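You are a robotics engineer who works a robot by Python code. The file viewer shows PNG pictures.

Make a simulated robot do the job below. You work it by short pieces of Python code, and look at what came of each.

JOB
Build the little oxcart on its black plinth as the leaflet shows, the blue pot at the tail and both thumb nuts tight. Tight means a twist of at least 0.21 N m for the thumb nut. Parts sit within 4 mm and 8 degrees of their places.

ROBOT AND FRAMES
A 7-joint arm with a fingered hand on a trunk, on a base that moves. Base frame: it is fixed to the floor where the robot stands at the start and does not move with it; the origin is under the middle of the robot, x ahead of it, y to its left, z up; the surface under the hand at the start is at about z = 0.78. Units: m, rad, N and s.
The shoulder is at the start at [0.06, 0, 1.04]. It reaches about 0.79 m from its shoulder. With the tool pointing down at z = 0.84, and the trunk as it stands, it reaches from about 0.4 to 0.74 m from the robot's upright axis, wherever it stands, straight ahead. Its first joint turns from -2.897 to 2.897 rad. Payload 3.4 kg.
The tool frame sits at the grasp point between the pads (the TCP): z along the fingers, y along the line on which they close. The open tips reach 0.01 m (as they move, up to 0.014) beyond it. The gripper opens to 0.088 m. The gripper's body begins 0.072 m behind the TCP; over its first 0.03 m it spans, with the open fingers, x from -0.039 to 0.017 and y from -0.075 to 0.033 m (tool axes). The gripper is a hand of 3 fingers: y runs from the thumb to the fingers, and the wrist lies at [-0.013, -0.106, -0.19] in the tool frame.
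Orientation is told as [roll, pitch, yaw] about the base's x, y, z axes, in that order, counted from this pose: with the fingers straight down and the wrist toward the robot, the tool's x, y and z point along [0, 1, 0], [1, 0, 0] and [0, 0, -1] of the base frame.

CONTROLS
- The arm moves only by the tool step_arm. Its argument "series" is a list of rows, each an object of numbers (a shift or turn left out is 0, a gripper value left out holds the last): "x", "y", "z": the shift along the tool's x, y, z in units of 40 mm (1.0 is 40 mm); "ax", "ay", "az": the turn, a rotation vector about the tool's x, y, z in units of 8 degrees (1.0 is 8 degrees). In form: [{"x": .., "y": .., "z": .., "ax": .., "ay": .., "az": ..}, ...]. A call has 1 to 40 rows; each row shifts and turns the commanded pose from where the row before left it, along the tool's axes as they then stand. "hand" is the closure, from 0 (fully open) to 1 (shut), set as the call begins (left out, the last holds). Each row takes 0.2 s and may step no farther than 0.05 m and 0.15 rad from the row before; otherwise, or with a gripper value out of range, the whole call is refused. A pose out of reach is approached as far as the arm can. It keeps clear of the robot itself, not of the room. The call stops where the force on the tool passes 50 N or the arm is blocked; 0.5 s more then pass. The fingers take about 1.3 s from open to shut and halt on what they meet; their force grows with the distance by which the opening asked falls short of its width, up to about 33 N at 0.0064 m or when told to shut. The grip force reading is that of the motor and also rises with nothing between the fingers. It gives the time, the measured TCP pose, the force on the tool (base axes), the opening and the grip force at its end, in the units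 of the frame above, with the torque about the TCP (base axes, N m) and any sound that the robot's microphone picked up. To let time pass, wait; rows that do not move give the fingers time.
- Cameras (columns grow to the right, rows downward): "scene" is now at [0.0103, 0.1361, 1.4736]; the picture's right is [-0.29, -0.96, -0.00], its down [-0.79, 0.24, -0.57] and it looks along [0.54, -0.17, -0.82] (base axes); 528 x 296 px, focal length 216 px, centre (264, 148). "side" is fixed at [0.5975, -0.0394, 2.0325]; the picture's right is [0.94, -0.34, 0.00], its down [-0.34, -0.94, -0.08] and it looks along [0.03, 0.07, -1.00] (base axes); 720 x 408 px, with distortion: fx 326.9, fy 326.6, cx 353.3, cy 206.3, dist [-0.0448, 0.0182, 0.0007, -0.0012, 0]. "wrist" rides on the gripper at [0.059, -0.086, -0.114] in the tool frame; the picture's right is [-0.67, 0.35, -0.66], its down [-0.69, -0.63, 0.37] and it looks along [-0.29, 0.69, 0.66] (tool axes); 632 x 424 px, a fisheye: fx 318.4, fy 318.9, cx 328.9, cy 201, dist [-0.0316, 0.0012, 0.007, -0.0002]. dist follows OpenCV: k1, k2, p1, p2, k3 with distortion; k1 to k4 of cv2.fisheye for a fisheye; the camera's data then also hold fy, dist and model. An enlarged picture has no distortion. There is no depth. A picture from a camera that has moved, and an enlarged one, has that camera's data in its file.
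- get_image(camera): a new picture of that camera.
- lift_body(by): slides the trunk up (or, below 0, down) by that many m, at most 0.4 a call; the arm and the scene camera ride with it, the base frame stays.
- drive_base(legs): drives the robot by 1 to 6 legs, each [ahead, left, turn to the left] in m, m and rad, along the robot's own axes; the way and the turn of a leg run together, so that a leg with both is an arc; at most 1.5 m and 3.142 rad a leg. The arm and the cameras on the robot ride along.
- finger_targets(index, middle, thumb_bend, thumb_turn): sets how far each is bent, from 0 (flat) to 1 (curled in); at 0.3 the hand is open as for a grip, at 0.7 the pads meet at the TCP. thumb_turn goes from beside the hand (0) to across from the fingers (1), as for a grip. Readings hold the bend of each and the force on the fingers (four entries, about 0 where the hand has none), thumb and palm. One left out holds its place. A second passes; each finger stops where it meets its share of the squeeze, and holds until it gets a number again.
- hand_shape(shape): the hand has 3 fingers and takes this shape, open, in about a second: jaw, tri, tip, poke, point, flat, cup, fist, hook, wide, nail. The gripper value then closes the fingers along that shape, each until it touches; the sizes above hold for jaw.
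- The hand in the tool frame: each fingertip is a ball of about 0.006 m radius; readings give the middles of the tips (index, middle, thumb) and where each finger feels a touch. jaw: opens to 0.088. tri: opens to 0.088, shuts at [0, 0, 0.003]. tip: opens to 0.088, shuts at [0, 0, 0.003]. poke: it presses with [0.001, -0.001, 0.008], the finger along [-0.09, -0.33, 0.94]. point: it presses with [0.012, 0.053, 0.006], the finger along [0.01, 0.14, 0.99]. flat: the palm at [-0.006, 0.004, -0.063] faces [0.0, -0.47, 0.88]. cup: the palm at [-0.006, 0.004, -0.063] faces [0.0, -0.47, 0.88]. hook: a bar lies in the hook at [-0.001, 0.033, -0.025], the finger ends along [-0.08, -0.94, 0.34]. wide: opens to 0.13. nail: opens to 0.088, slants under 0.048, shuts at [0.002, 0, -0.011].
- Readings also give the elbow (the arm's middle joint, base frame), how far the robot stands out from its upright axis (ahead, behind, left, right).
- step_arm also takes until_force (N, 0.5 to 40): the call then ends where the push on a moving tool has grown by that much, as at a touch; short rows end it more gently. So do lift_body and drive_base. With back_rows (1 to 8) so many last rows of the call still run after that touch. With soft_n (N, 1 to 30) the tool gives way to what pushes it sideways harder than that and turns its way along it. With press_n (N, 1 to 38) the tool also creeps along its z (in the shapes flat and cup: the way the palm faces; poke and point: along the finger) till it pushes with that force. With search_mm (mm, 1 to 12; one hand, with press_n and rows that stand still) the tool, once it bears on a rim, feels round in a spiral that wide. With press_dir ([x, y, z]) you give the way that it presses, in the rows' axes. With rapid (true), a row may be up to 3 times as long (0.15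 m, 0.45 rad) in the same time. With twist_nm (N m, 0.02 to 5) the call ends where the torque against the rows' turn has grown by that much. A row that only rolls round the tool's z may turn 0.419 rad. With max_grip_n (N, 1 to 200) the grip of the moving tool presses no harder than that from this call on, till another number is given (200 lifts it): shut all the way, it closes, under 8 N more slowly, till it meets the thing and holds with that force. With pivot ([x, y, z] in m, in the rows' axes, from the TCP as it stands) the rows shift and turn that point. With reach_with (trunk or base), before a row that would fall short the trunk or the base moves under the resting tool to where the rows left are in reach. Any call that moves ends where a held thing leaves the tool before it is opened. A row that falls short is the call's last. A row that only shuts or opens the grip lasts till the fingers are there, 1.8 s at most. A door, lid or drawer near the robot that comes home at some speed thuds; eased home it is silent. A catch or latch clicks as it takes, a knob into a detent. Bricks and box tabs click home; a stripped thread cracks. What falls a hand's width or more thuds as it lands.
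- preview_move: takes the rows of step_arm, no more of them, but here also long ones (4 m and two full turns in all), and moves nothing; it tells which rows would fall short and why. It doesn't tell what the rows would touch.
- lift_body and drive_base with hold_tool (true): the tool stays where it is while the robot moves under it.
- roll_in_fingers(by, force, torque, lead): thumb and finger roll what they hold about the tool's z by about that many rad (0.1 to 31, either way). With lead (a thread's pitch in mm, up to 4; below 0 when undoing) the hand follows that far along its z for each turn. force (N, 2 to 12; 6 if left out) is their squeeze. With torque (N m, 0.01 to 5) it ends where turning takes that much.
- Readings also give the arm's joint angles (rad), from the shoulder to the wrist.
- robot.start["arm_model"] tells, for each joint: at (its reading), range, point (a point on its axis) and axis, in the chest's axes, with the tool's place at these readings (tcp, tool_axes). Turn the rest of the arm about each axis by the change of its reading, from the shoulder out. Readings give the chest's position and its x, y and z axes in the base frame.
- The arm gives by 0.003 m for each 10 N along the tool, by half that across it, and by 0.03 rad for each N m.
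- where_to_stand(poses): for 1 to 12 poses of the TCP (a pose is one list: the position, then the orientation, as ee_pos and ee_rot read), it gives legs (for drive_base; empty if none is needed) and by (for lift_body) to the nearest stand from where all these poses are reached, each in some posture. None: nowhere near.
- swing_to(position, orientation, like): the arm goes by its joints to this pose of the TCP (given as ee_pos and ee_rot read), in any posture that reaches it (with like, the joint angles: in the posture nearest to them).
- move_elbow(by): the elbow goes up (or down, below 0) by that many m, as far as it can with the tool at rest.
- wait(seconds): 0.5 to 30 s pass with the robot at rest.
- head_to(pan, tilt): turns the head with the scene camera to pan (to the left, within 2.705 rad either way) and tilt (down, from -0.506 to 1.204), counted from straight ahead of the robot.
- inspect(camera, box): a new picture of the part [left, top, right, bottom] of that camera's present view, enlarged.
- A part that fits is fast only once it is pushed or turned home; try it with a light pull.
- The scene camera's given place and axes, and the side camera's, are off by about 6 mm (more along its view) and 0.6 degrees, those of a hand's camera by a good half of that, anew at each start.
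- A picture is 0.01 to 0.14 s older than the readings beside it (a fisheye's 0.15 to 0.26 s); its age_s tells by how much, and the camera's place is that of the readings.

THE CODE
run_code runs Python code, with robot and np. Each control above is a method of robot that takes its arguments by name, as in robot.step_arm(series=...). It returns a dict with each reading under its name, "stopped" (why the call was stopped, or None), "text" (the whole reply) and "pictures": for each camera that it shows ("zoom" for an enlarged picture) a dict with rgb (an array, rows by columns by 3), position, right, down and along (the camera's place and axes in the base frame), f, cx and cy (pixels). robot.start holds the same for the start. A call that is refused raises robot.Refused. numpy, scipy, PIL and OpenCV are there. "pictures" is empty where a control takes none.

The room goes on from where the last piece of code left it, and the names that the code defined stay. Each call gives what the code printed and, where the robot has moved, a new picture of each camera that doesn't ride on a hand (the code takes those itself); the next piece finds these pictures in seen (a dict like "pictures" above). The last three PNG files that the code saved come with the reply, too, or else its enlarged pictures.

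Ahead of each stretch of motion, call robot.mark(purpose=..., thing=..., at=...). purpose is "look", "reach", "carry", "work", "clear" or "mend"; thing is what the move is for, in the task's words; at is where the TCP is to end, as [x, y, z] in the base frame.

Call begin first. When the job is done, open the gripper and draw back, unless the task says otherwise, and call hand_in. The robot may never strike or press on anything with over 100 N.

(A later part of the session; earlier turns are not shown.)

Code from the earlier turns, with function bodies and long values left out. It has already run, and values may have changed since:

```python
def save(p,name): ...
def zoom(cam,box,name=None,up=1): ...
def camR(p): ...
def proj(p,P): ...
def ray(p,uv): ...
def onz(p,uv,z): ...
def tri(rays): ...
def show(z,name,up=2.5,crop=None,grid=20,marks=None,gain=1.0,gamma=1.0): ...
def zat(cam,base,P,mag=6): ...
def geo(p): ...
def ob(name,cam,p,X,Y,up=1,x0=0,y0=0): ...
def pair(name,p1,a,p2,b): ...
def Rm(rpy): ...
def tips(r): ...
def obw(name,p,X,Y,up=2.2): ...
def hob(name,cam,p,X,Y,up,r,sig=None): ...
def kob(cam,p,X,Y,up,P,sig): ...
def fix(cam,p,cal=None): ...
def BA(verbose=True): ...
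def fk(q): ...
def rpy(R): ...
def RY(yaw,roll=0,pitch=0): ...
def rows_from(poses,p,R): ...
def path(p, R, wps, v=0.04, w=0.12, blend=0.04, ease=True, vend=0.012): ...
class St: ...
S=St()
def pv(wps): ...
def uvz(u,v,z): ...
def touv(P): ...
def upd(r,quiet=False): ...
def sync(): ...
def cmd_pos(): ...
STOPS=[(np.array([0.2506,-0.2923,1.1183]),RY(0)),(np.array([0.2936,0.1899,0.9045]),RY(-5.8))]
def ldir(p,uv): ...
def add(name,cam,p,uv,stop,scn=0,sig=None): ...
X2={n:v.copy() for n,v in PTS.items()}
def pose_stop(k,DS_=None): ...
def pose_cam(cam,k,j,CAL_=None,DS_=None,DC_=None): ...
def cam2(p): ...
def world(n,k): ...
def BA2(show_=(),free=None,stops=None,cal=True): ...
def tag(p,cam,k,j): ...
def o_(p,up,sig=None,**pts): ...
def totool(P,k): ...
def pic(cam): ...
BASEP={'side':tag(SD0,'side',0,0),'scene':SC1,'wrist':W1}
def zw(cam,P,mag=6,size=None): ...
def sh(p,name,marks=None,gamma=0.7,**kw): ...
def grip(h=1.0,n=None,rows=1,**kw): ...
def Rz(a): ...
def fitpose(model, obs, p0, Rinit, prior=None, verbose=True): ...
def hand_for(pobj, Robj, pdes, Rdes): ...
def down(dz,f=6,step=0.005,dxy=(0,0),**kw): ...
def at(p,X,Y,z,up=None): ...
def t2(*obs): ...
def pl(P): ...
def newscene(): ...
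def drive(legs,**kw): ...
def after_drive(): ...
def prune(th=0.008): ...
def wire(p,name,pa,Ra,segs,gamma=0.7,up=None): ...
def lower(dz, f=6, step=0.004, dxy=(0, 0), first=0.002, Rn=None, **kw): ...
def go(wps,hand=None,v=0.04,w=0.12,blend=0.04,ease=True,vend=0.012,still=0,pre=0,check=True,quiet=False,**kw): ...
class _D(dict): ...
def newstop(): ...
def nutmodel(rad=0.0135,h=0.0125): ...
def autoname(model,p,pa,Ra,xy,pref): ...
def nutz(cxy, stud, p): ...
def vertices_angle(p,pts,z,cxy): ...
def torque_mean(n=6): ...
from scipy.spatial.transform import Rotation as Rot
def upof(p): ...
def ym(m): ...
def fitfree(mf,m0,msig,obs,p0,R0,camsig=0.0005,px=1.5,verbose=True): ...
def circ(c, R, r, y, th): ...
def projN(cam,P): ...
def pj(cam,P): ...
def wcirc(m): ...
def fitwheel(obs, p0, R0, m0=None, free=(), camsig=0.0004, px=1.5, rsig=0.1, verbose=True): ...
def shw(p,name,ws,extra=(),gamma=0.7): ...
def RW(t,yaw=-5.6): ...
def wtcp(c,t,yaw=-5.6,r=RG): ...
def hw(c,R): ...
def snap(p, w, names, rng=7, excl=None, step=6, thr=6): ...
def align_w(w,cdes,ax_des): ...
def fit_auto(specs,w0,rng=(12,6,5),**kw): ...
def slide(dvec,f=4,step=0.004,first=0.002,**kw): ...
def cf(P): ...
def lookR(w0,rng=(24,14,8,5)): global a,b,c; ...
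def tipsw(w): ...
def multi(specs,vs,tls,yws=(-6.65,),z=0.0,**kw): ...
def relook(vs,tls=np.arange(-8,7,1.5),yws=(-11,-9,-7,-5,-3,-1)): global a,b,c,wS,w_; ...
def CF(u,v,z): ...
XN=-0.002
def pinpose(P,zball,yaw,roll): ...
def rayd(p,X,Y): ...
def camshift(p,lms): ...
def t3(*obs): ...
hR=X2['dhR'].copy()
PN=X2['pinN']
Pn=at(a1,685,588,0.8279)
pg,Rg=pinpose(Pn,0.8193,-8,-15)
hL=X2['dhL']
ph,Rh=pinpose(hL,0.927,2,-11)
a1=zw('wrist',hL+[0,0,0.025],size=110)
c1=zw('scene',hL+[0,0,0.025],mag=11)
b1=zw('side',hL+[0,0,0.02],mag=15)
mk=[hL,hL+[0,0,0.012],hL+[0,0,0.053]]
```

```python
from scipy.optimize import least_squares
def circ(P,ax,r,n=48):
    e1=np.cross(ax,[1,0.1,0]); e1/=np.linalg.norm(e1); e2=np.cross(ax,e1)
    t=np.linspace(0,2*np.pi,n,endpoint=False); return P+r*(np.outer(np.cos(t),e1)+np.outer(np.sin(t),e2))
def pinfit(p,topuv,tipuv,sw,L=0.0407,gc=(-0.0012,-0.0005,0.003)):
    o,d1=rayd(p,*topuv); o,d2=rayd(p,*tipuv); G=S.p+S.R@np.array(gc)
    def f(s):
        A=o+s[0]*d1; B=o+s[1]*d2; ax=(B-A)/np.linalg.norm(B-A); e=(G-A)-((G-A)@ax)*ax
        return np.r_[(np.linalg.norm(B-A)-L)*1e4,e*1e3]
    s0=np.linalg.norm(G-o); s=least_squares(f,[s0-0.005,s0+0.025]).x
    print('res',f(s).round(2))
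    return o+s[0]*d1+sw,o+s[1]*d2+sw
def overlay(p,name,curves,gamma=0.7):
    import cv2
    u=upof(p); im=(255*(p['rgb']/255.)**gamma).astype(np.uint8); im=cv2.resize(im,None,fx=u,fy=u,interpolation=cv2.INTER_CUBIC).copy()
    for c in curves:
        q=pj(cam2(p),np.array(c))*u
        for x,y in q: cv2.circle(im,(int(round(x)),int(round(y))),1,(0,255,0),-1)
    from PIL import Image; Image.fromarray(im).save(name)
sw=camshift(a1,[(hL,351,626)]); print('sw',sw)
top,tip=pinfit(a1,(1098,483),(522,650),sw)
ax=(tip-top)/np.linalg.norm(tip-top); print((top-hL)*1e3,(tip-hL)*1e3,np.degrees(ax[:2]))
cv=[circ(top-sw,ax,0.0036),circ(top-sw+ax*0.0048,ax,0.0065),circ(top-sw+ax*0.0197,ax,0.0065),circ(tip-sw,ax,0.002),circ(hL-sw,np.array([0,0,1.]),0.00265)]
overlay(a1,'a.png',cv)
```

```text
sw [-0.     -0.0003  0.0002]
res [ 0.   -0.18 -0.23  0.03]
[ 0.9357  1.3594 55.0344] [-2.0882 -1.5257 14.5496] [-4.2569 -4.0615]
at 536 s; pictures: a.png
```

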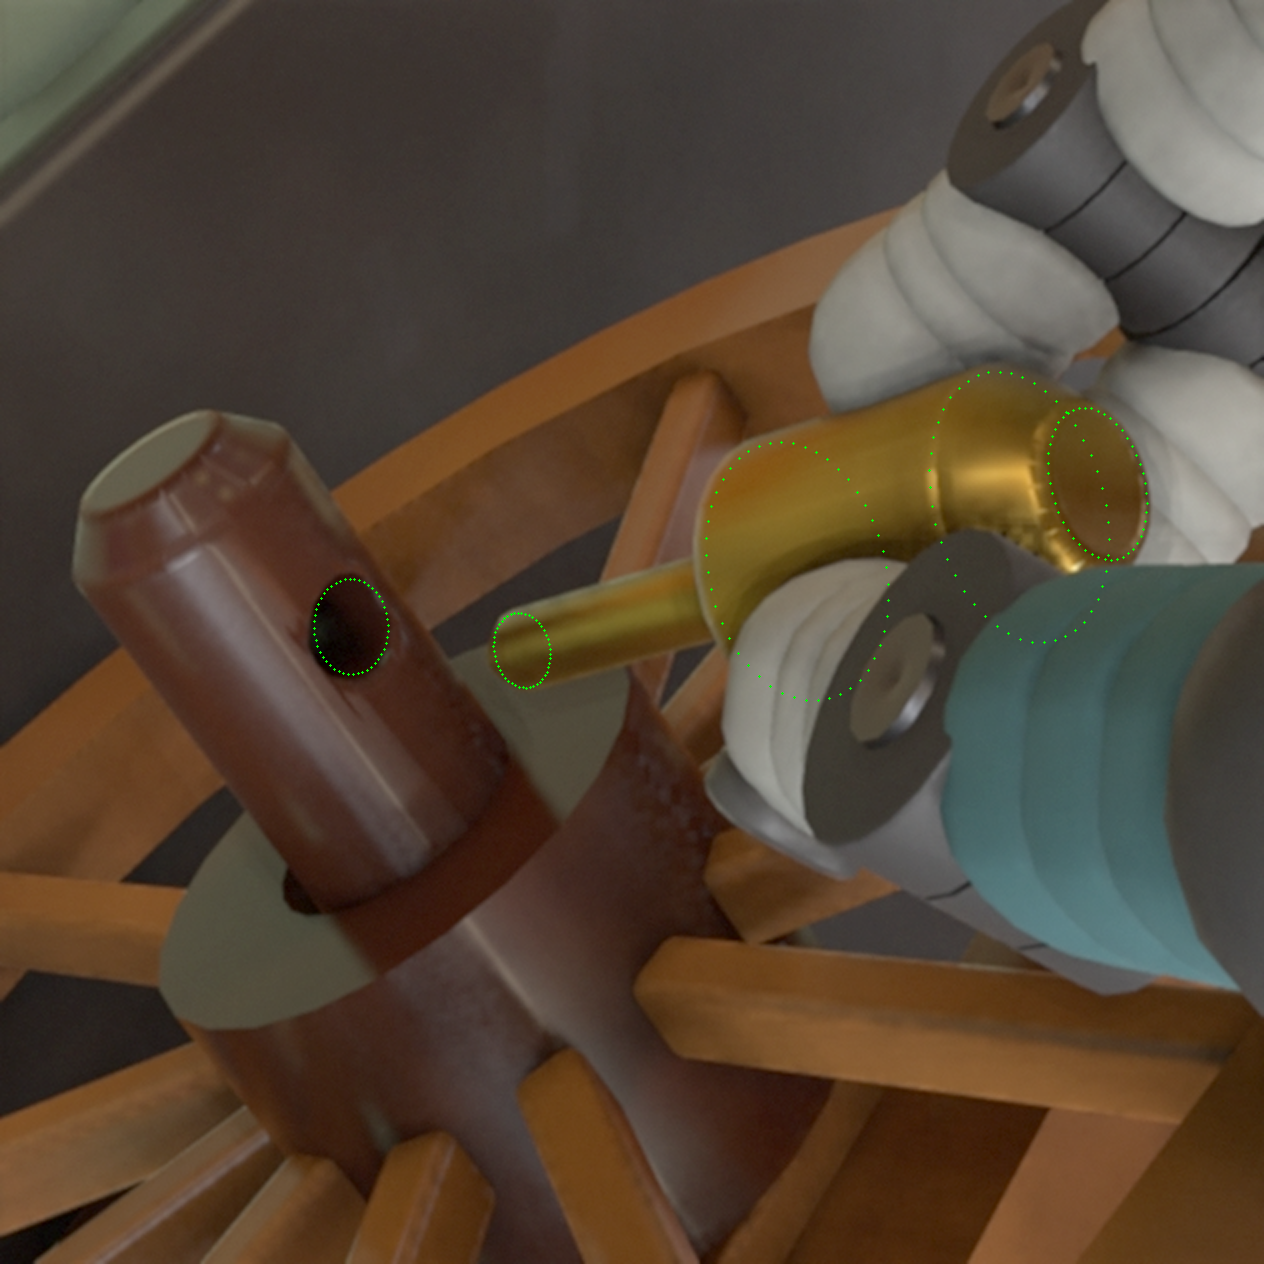

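```python
# virtual camera of the tray picture (stop S.k-3)
b=dict(BASEP['wrist']); b['stop']=S.k-3; b['scn']=S.j
print([np.round(s[0],4) for s in STOPS[-5:]], a1['f'])
cm=cam2(b); o=np.array(cm['position'])
def ang(P):
    al=(Pn-[0,0,0.002]-o); al/=np.linalg.norm(al); rt=np.array(cm['right']); rt=rt-(rt@al)*al; rt/=np.linalg.norm(rt); dn=np.cross(al,rt)
    Q=np.atleast_2d(P)-o; return np.c_[Q@rt/(Q@al),Q@dn/(Q@al)]*a1['f']*2
z=np.array([0,0,-1.]); c0=ang(Pn)[0]-[685,588]
for h,r in [(0.0,0.0036),(0.0048,0.0065),(0.0198,0.0065),(0.0205,0.0065)]:
    q=ang(circ(Pn+z*h,z,r,360))-c0; print(h,r,q.min(0).round(),q.max(0).round())
for L in (0.0395,0.0401,0.0407):
    t_,p_=pinfit(a1,(1098,483),(522,650),sw,L=L); a_=(p_-t_)/L; print(L,(p_-hL)*1e3,np.degrees(a_[:2]))
    for h,r in [(0.0,0.0036),(0.0048,0.0065),(0.0198,0.0065),(0.0205,0.0065)]:
        q=pj(cam2(a1),circ(t_-sw+a_*h,a_,r,360))*2; print('  ',h,r,q.min(0).round(),q.max(0).round())
```

```text
[array([ 0.4698, -0.2333,  0.8947]), array([ 0.3252, -0.3803,  0.8489]), array([ 0.3259, -0.3816,  0.8212]), array([ 0.3259, -0.3816,  0.8612]), array([ 0.4945, -0.0043,  0.9291])] 1652.5
0.0 0.0036 [639. 522.] [729. 655.]
0.0048 0.0065 [537. 475.] [700. 711.]
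0.0198 0.0065 [351. 495.] [514. 719.]
0.0205 0.0065 [342. 496.] [506. 719.]
res [ 0.   -0.18 -0.23  0.03]
0.0395 [-2.7263 -0.9211 15.5261] [-5.6667 -2.9934]
   0.0 0.0036 [1050.  408.] [1145.  559.]
   0.0048 0.0065 [931. 373.] [1104.  642.]
   0.0198 0.0065 [700. 445.] [877. 703.]
   0.0205 0.0065 [690. 448.] [867. 706.]
res [ 0.   -0.18 -0.23  0.03]
0.0401 [-2.405  -1.2255 15.0344] [-4.946  -3.5403]
   0.0 0.0036 [1049.  408.] [1146.  559.]
   0.0048 0.0065 [930. 372.] [1106.  642.]
   0.0198 0.0065 [702. 443.] [882. 702.]
   0.0205 0.0065 [692. 447.] [872. 704.]
res [ 0.   -0.18 -0.23  0.03]
0.0407 [-2.0882 -1.5257 14.5496] [-4.2569 -4.0615]
   0.0 0.0036 [1048.  408.] [1147.  560.]
   0.0048 0.0065 [929. 372.] [1109.  642.]
   0.0198 0.0065 [705. 442.] [887. 701.]
   0.0205 0.0065 [695. 446.] [877. 703.]
at 536 s; pictures: none, as the robot has not moved
```

```python
robot.mark(purpose='carry',thing='linchpin',at=[0.494,-0.005,0.896])
want=np.array([0,np.radians(-1.5),-1.]); want/=np.linalg.norm(want)
rv=np.cross(ax,want); D=Rot.from_rotvec(rv).as_matrix()
tgt=hL+[0,0,0.004]
pn=tgt+D@(S.p-tip); Rn=D@S.R
go([(pn,Rn)],v=0.006,vend=0.003,w=0.04)
upd(robot.wait(seconds=0.5)); newstop()
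a2=zw('wrist',hL+[0,0,0.02],size=100); b2=zw('side',hL+[0,0,0.02],mag=15)
sh(a2,'a.png',marks=[hL,tgt]); sh(b2,'b.png',marks=[hL])
```

```text
t 537.1 stop None pos [0.4954, -0.0047, 0.9199] rot [-8.6 -4.2  1.8] F [-0.3, 0.2, -1.0] T [-0.01, 0.01, -0.01] gap 0.0042 grip 9.5
  q [1.515, -0.649, 1.501, 2.368, 1.6, 0.452, -1.347] ff [7.8, 3.5, 0.0, 0.1, 8.8, 0.0] tips [[0.0039, 0.0078, 0.0043], [-0.0086, 0.0053, 0.0033], [0.0001, -0.0117, 0.0023]] chest [0.0402, 0.0023, 1.0394]
  > touch: [[0.0036, 0.0047, 0.004], [-0.0061, 0.0041, 0.003], [-0.0013, -0.0071, 0.0031]]
  > joints allow a turn about the tool's z of: [3.491, -2.793]
t 537.6 stop None pos [0.4955, -0.0047, 0.92] rot [-8.6 -4.2  1.8] F [0.5, -0.2, -0.1] T [-0.01, -0.04, -0.01] gap 0.0042 grip 9.4
  q [1.515, -0.649, 1.501, 2.368, 1.6, 0.452, -1.347] ff [7.8, 3.4, 0.1, 0.0, 8.7, 0.1] tips [[0.0039, 0.0078, 0.0043], [-0.0086, 0.0053, 0.0033], [0.0001, -0.0117, 0.0023]] chest [0.0402, 0.0023, 1.0394]
  > mean force: [0.03, -0.05, -0.37]
  > touch: [[0.0033, 0.0048, 0.0036], [-0.006, 0.0038, 0.0033], [-0.0004, -0.0077, 0.003]]
at 538 s; pictures: scene, side, a.png, b.png
```

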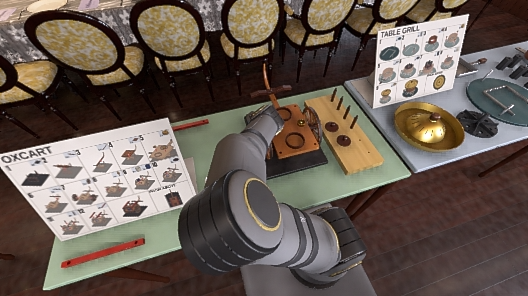

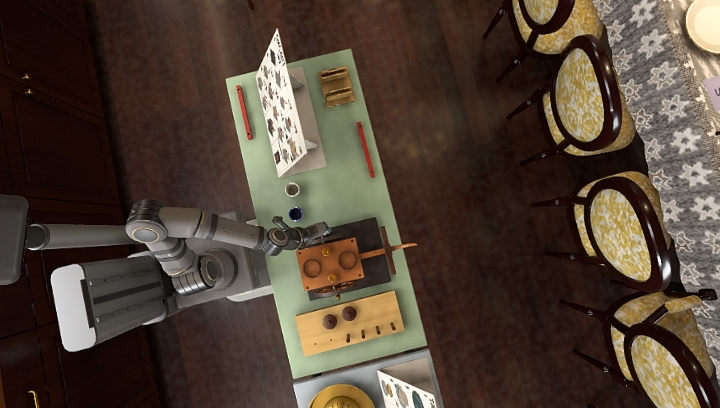

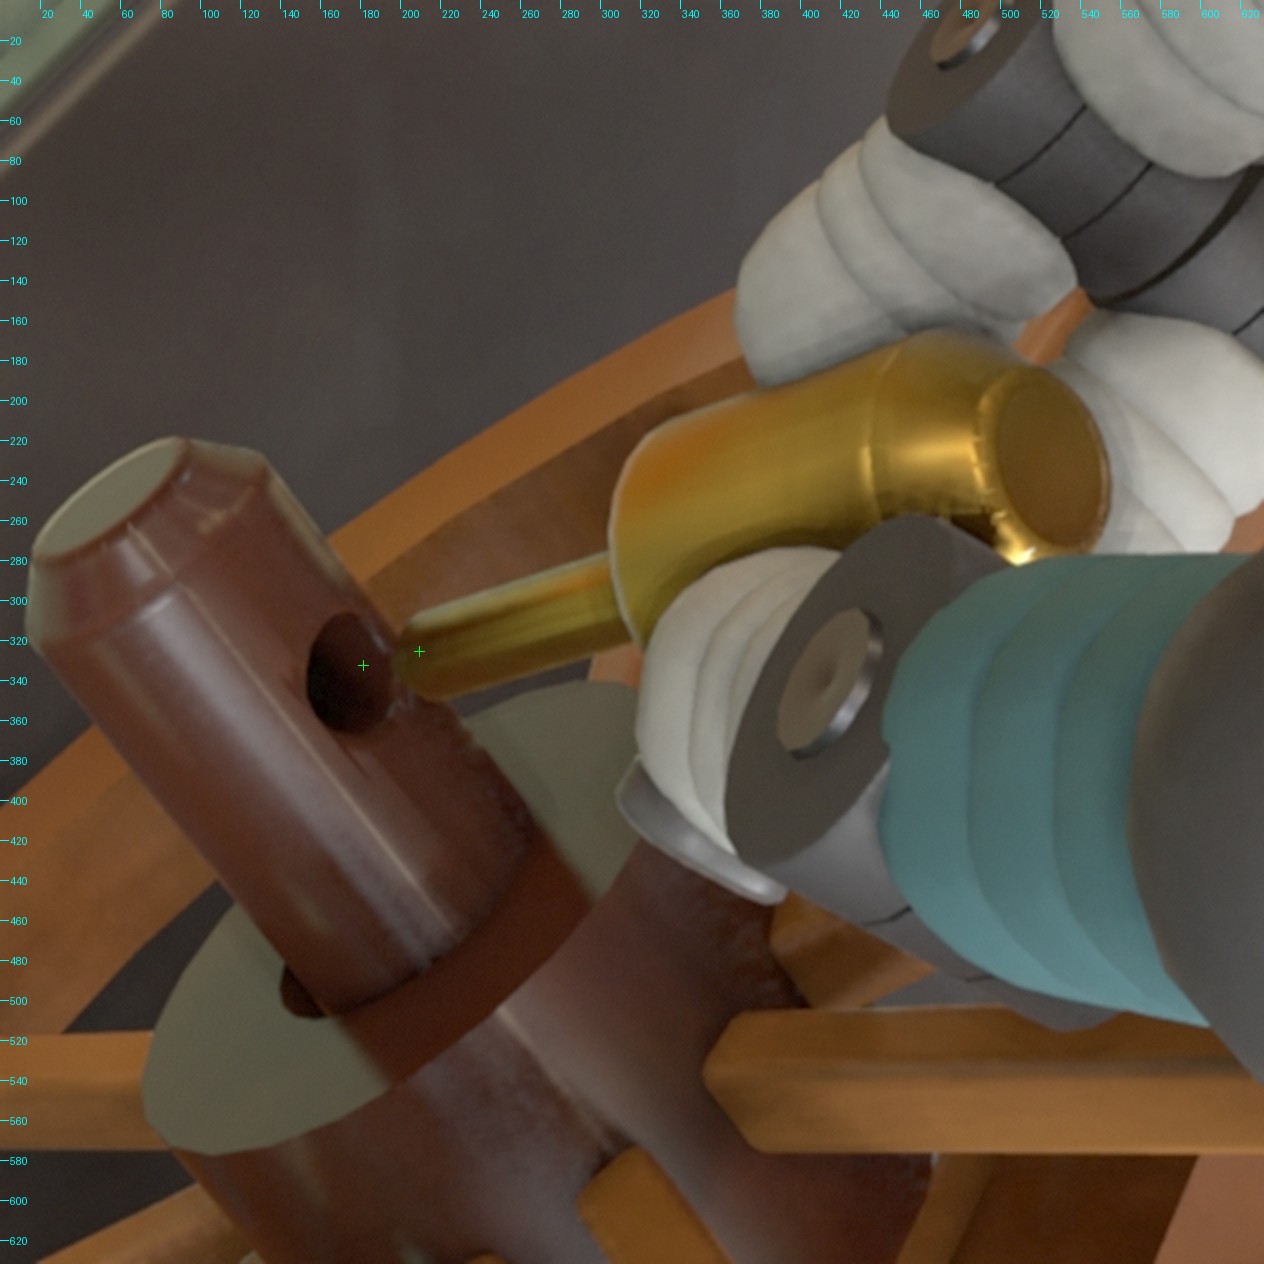

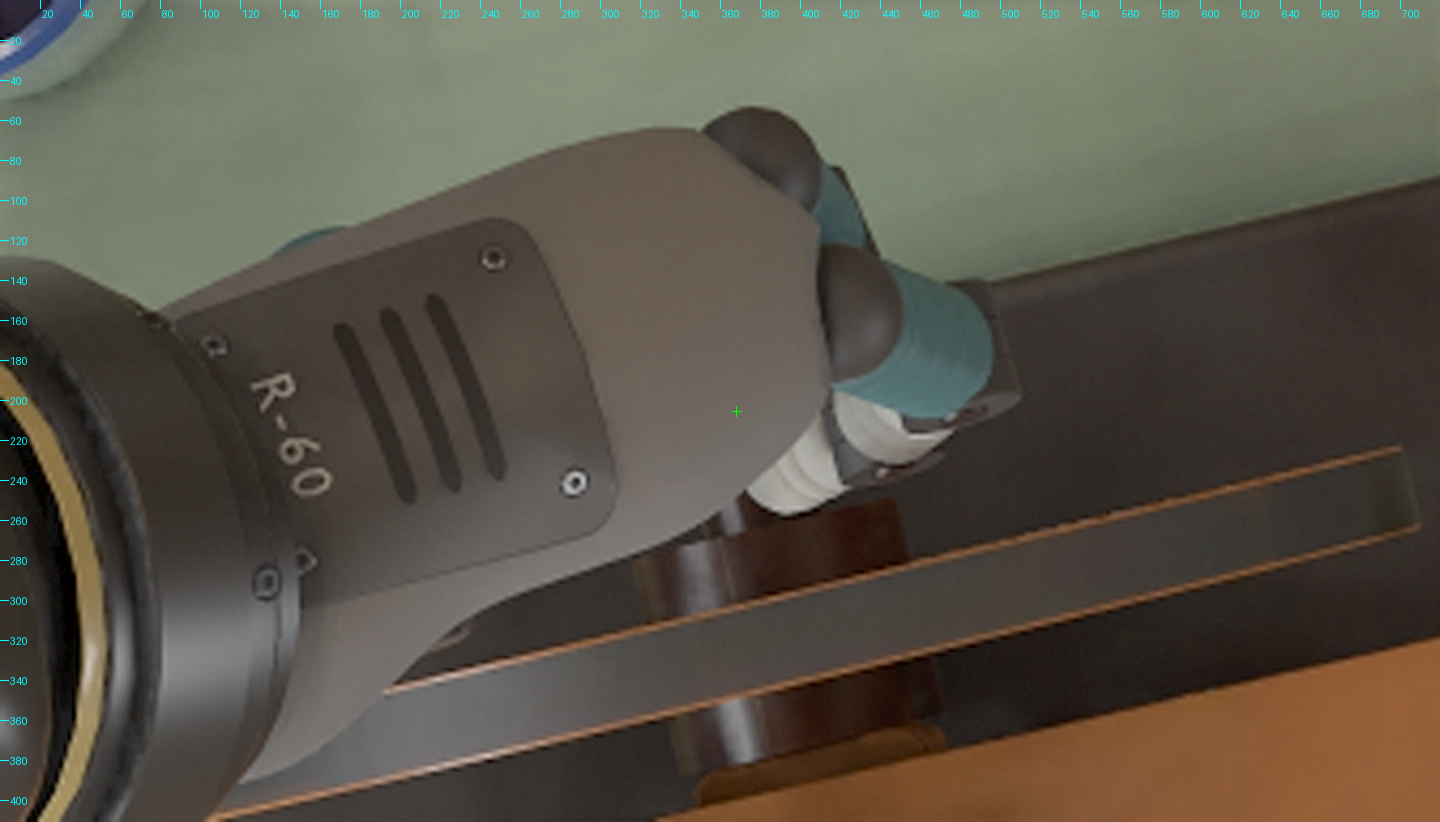

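```python
sw=camshift(a2,[(hL,353,671)]); print('sw',sw)
top,tip=pinfit(a2,(1050,455),(428,657),sw)
ax=(tip-top)/np.linalg.norm(tip-top); print((top-hL)*1e3,(tip-hL)*1e3,np.degrees(ax[:2]))
dxy=(hL-tip)[:2]
assert np.linalg.norm(dxy)<0.0015
r=lower(tip[2]-hL[2]+0.0207+0.002,f=2.5,step=0.003,dxy=dxy,first=0.001)
upd(robot.wait(seconds=0.5)); newstop()
a3=zw('wrist',hL+[0,0,0.005],size=120)
sh(a3,'a.png',marks=[hL,hL+[0,0,0.02]])
```

```text
sw [ 0.0004 -0.0002  0.0004]
res [-0.   -0.19 -0.26  0.01]
[ 0.4094  1.6237 45.0619] [ 0.4889 -0.6993  4.4283] [ 0.1119 -3.2702]
t 540.3 stop stopped in row 10: the force on the tool changed by as much as was asked; the commanded pose now lies on the row's line, as far along as the tool got pos [0.4949, -0.0034, 0.8955] rot [-8.7 -4.5  2. ] F [0.4, 0.7, -0.2] T [0.0, -0.02, 0.01] gap 0.0018 grip 7.5
  q [1.599, -0.66, 1.62, 2.388, 1.799, 0.433, -1.517] ff [5.6, 3.3, 0.1, 0.0, 6.2, 0.1] tips [[0.0047, 0.0054, 0.0024], [-0.009, 0.0053, 0.0038], [0.0001, -0.0073, 0.001]] chest [0.0402, 0.0023, 1.0393]
  > touch: [[0.0043, 0.0053, 0.0053], [-0.0058, 0.0019, 0.0072], [0.0003, -0.0056, 0.0017]]
  > joints allow a turn about the tool's z of: [0.175, -2.793]
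  > stopped in row 10: the force on the tool changed by as much as was asked; the commanded pose now lies on the row's line, as far along as the tool got
cmd [ 0.4943 -0.0036  0.8951] [-19.2379   1.2056  17.0373]
t 540.8 stop None pos [0.4951, -0.0038, 0.8957] rot [-8.7 -4.5  1.9] F [0.7, -0.1, -0.1] T [0.03, 0.05, 0.02] gap 0.0008 grip 8.6
  q [1.6, -0.658, 1.62, 2.386, 1.799, 0.435, -1.517] ff [5.6, 4.0, 0.0, 0.0, 6.1, 0.0] tips [[0.006, 0.0051, 0.0034], [-0.0088, 0.004, 0.0021], [0.001, -0.0068, 0.0013]] chest [0.0402, 0.0023, 1.0394]
  > mean force: [-0.31, -0.25, -0.62]
  > touch: [[0.0041, 0.0051, 0.0032], [-0.0074, 0.0032, 0.0076], [0.0015, -0.0062, 0.0026]]
at 541 s; pictures: scene, side, a.png
```

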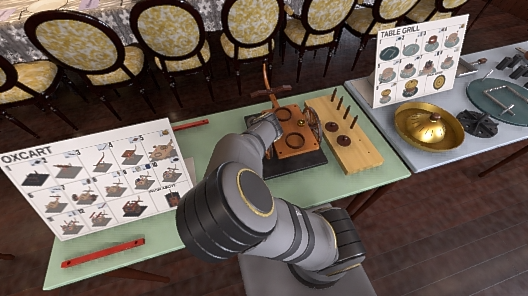

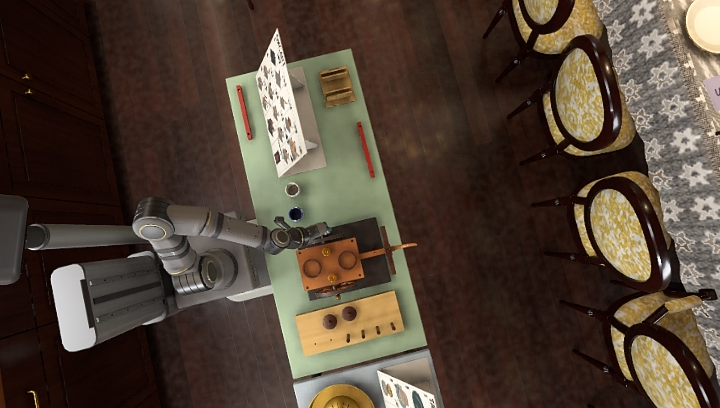

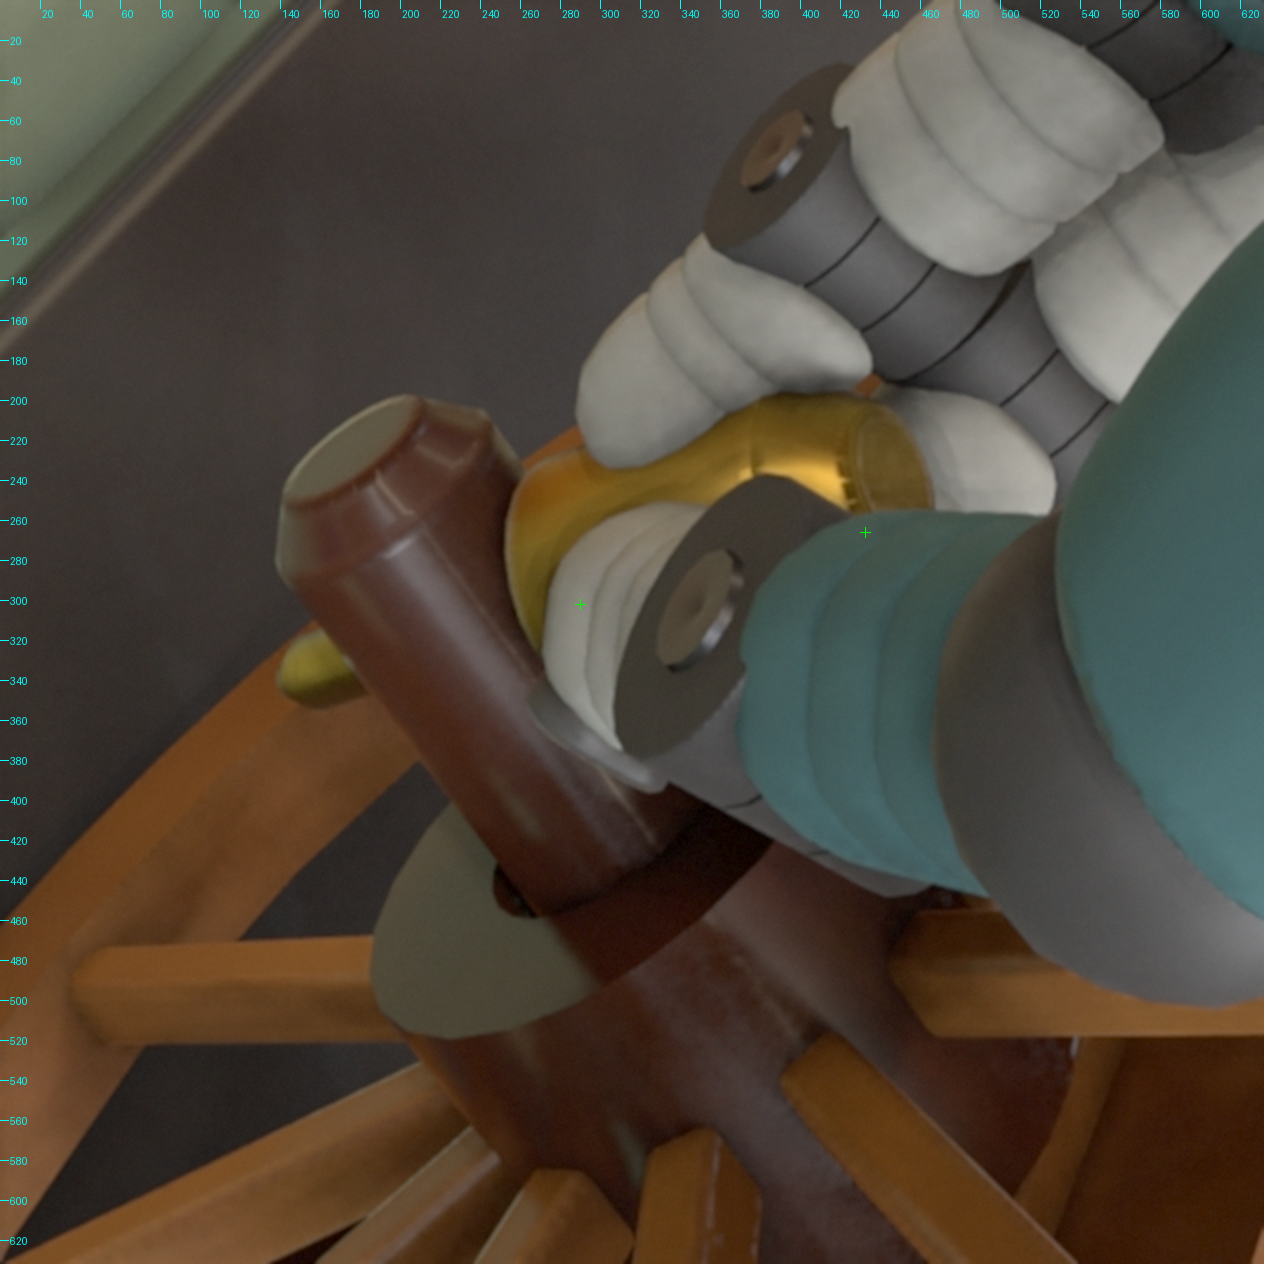

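```python
robot.mark(purpose='clear',thing='linchpin',at=[0.494,0.005,0.935])
grip(0.70,rows=1)
print([k for k in X2 if 'pot' in k.lower() or 'ring' in k.lower()])
PW=np.array([0.433,0.1811,0.824]); PB=np.array([0.4153,0.0902,0.824])
def potpose(P,zball,yaw,roll=0):
    R=RY(yaw,roll); return np.array([P[0],P[1],zball])-R@np.array([XN,-0.0005,0.0025]),R
ph,Rh=potpose(PW,0.855,-3)
robot.mark(purpose='reach',thing='white pot',at=list(ph))
go([(S.p+[0,0.004,0.035],None),(np.array([0.46,0.11,0.92]),RY(-1,-3)),(ph,Rh)],hand=0.1,v=0.03,blend=0.02)
upd(robot.wait(seconds=0.5)); newstop()
a1=zw('wrist',PW-[0,0,0.01],size=260); b1=zw('side',hL,mag=15); c1=zw('side',(PW+PB)/2,mag=10)
sh(a1,'a.png',marks=[PW]); sh(b1,'b.png',marks=[hL,hL+[0,0,0.02]]); sh(c1,'c.png',marks=[PW,PB])
```

```text
t 542.2 stop None pos [0.4951, -0.0038, 0.8957] rot [-8.7 -4.5  1.9] F [-0.8, 0.2, 0.4] T [0.01, 0.02, 0.01] gap 0.0266 grip 0.0
  q [1.6, -0.658, 1.62, 2.386, 1.799, 0.435, -1.517] ff [0.0, 0.0, 0.0, 0.0, 0.0, 0.0] tips [[0.0052, 0.0192, 0.0025], [-0.0086, 0.0188, 0.0031], [0.0006, -0.0187, 0.0024]] chest [0.0402, 0.0023, 1.0394]
  > mean force: [0.2, 0.0, -0.11]
  > joints allow a turn about the tool's z of: [0.175, -2.793]
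['ringN', 'ringF', 'cringN', 'cringF']
t 545.5 stop None pos [0.4343, 0.1845, 0.8574] rot [-0.2  0.1 -3.1] F [0.1, 0.6, -0.1] T [0.01, 0.01, -0.01] gap 0.0799 grip 0.1
  q [1.485, -0.356, 2.211, 2.33, 2.211, -0.197, -1.475] ff [0.1, 0.0, 0.0, 0.0, 0.0, 0.0] tips [[0.0055, 0.0451, 0.0038], [-0.0084, 0.0452, 0.0034], [0.0001, -0.0459, 0.0016]] chest [0.0401, 0.0025, 1.0395]
  > joints allow a turn about the tool's z of: [1.222, -3.142]
t 546.0 stop None pos [0.4342, 0.1843, 0.8575] rot [-0.2  0.1 -3.1] F [-0.9, 0.7, 0.8] T [0.01, 0.02, 0.0] gap 0.0799 grip 0.0
  q [1.485, -0.354, 2.21, 2.33, 2.211, -0.195, -1.475] ff [0.1, 0.1, 0.1, 0.0, 0.1, 0.0] tips [[0.0055, 0.0451, 0.0038], [-0.0084, 0.0452, 0.0034], [0.0001, -0.0459, 0.0016]] chest [0.0401, 0.0025, 1.0395]
  > mean force: [-0.1, -0.18, -0.2]
at 546 s; pictures: scene, side, a.png, b.png, c.png
```

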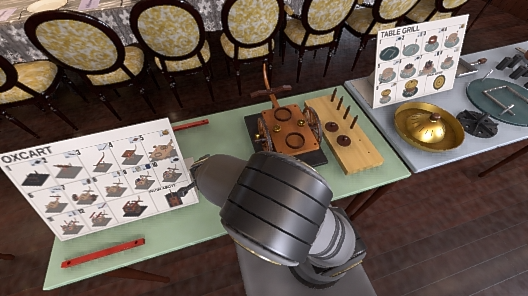

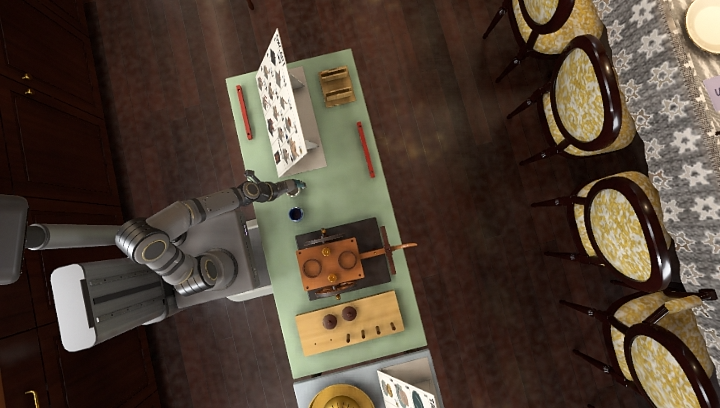

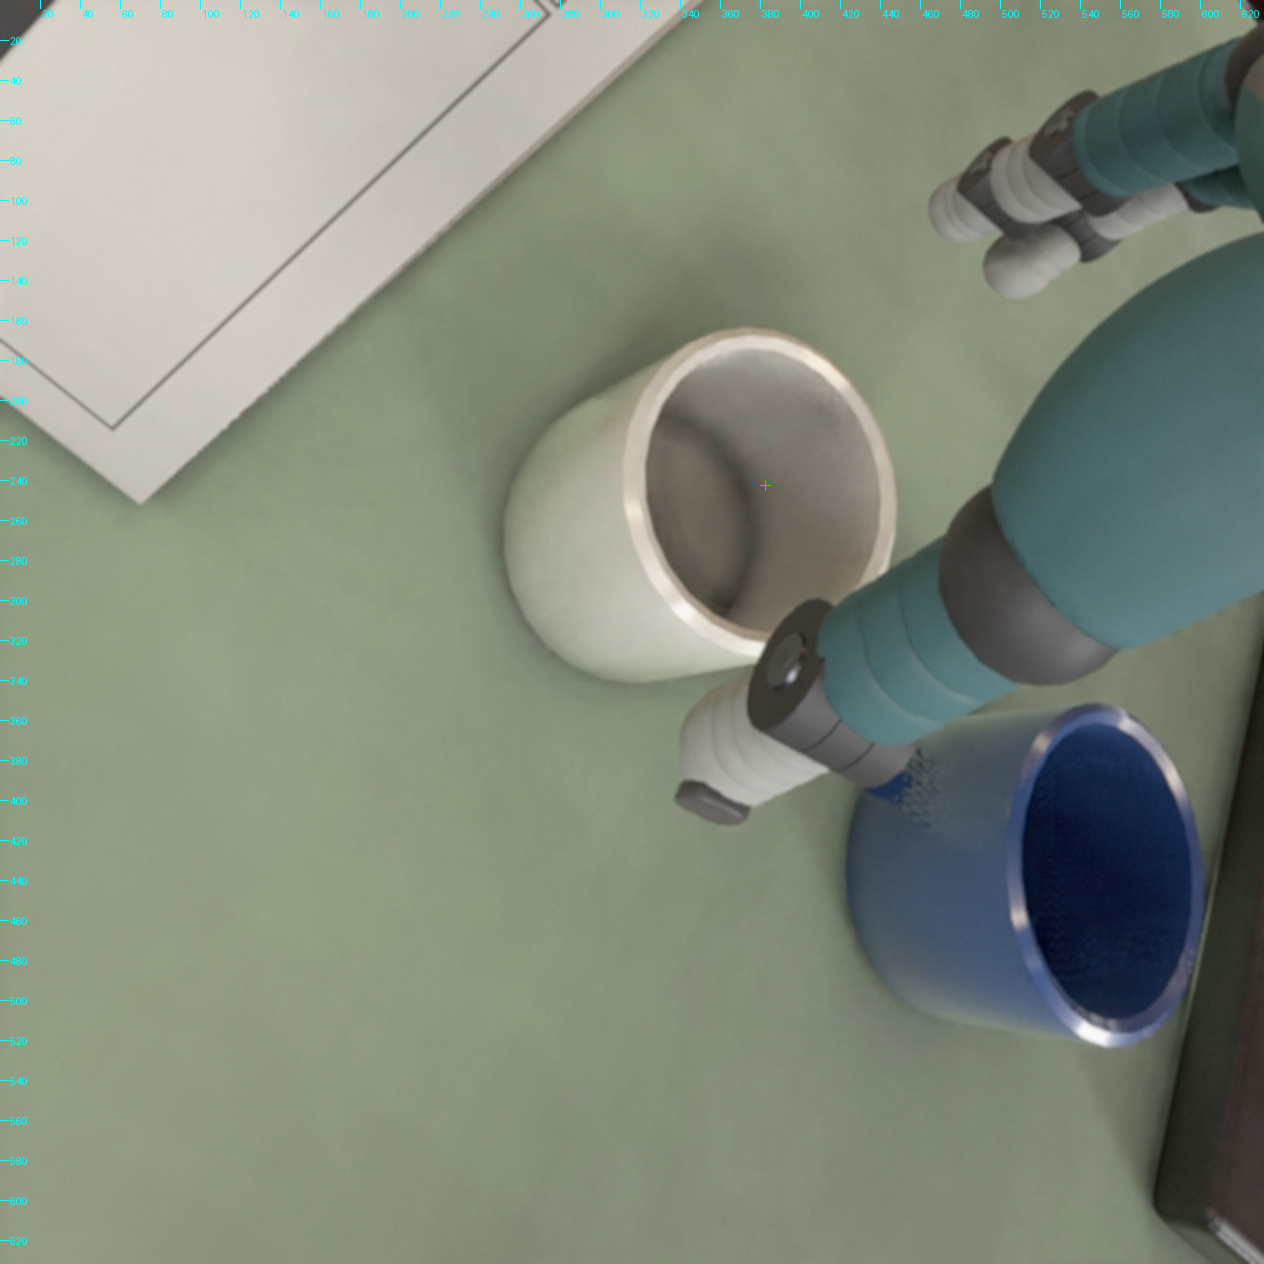

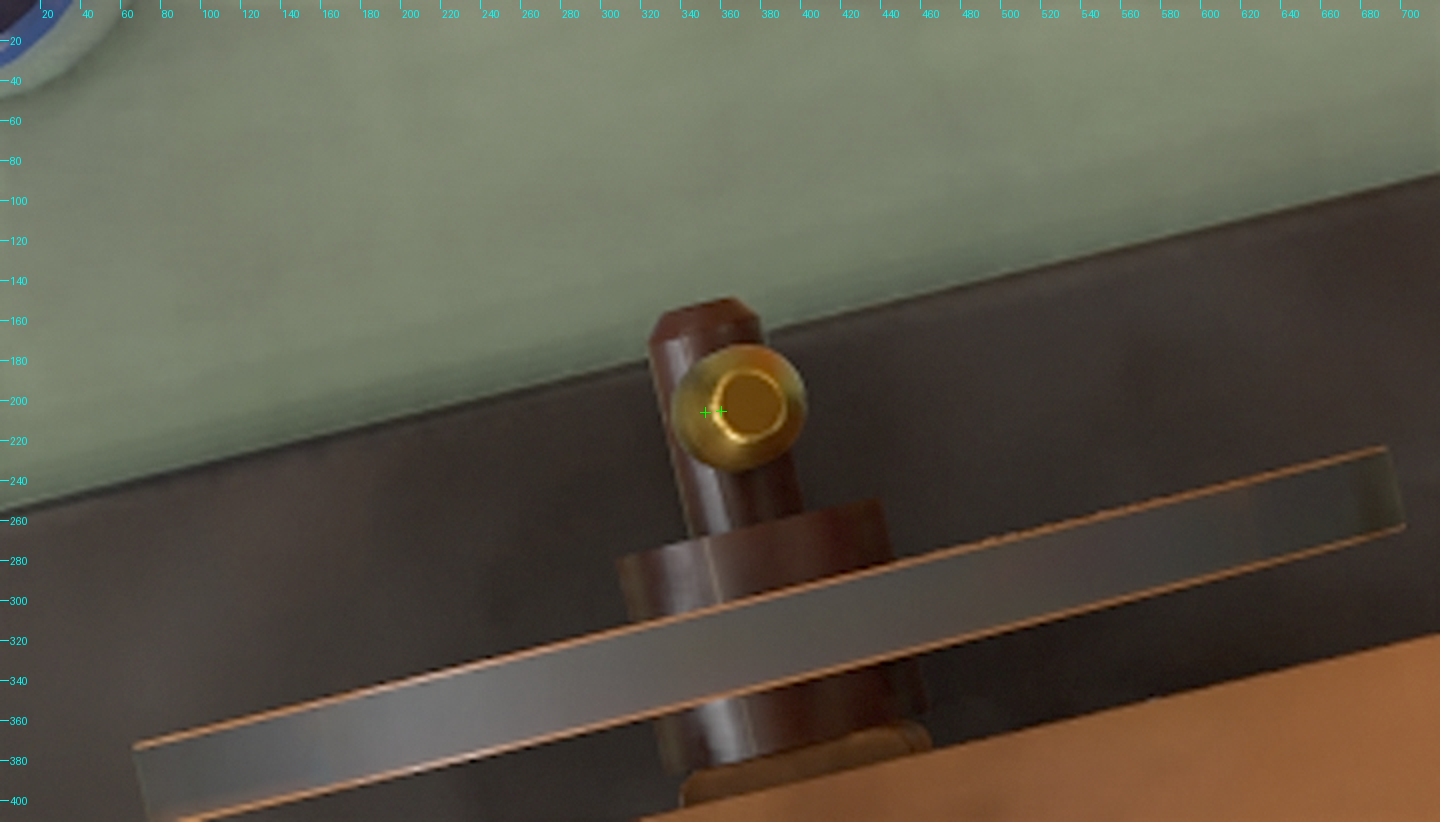

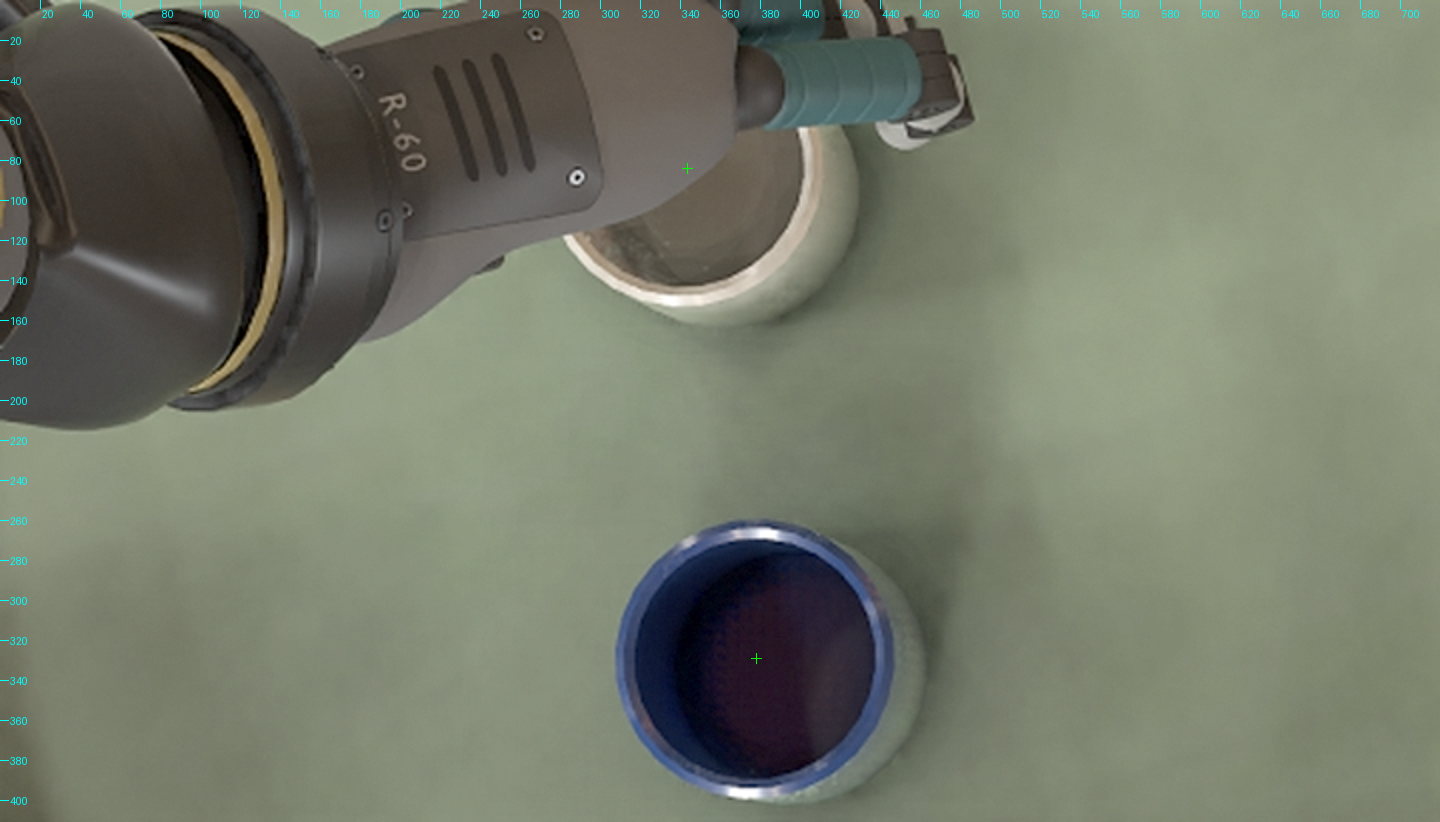

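```python
c2=zw('scene',hL+[0,0,0.005],mag=11); a2=zw('wrist',hL+[0,0,0.005],size=70)
mk=[hL,hL+[0,0,0.02],hL-[0,0,0.021]]
sh(c2,'c.png',marks=mk); sh(a2,'a.png',marks=mk)
print(at(b1,751,404,hL[2]+0.02)-hL)
```

```text
[ 0.0053 -0.0009  0.02  ]
at 546 s; pictures: c.png, a.png
```

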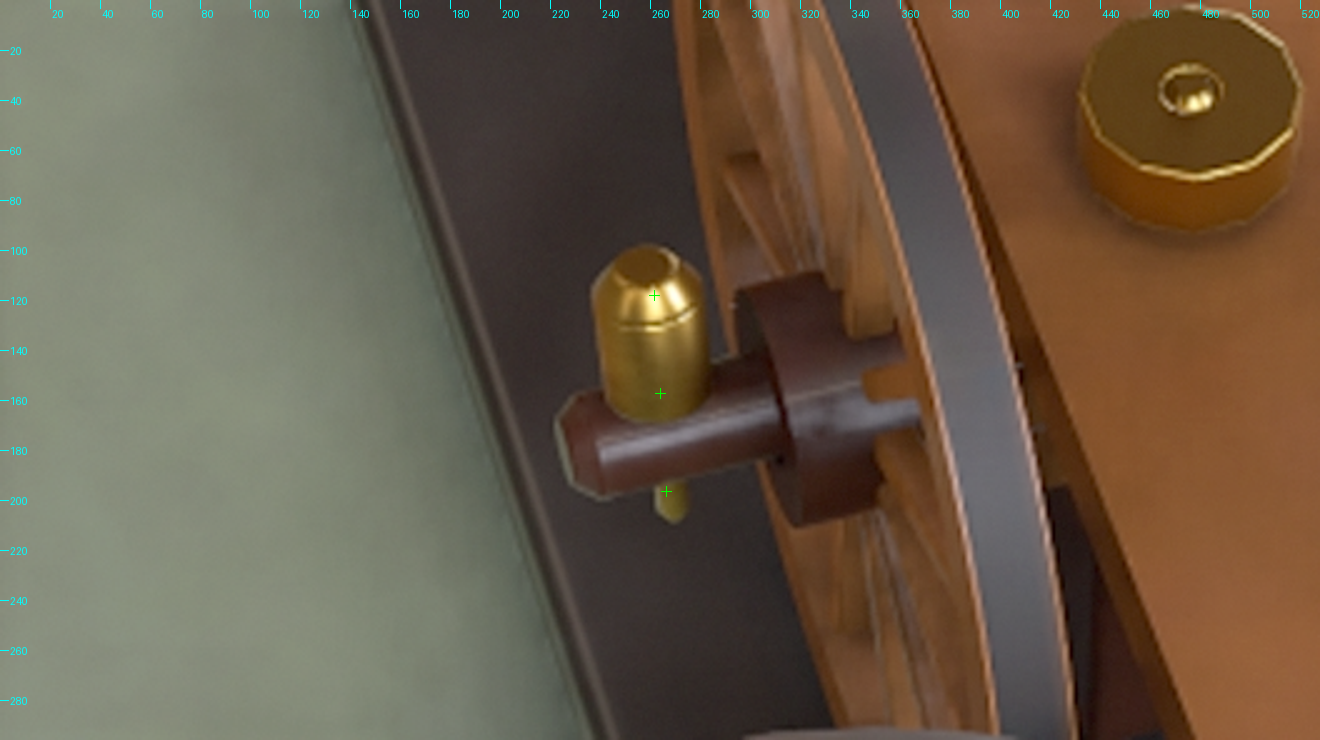

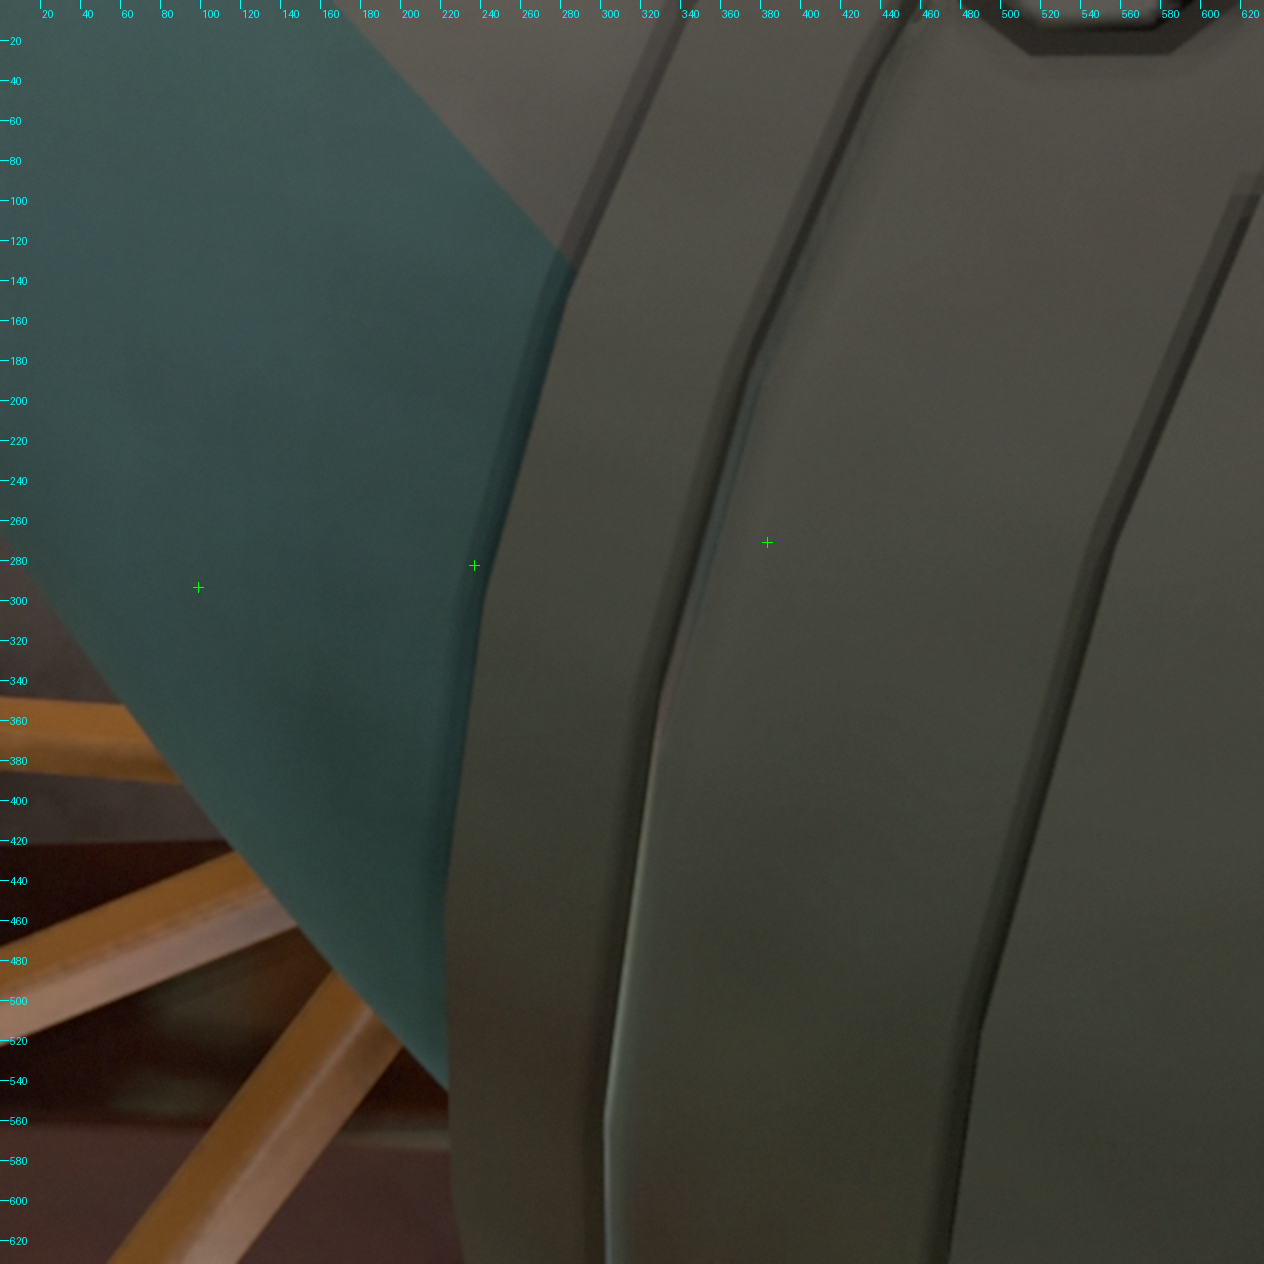

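```python
b2=zw('side',hR,mag=15)
sh(b2,'b.png',marks=[hR,hR+[0,0,0.02]])
```

```text
at 546 s; pictures: b.png
```

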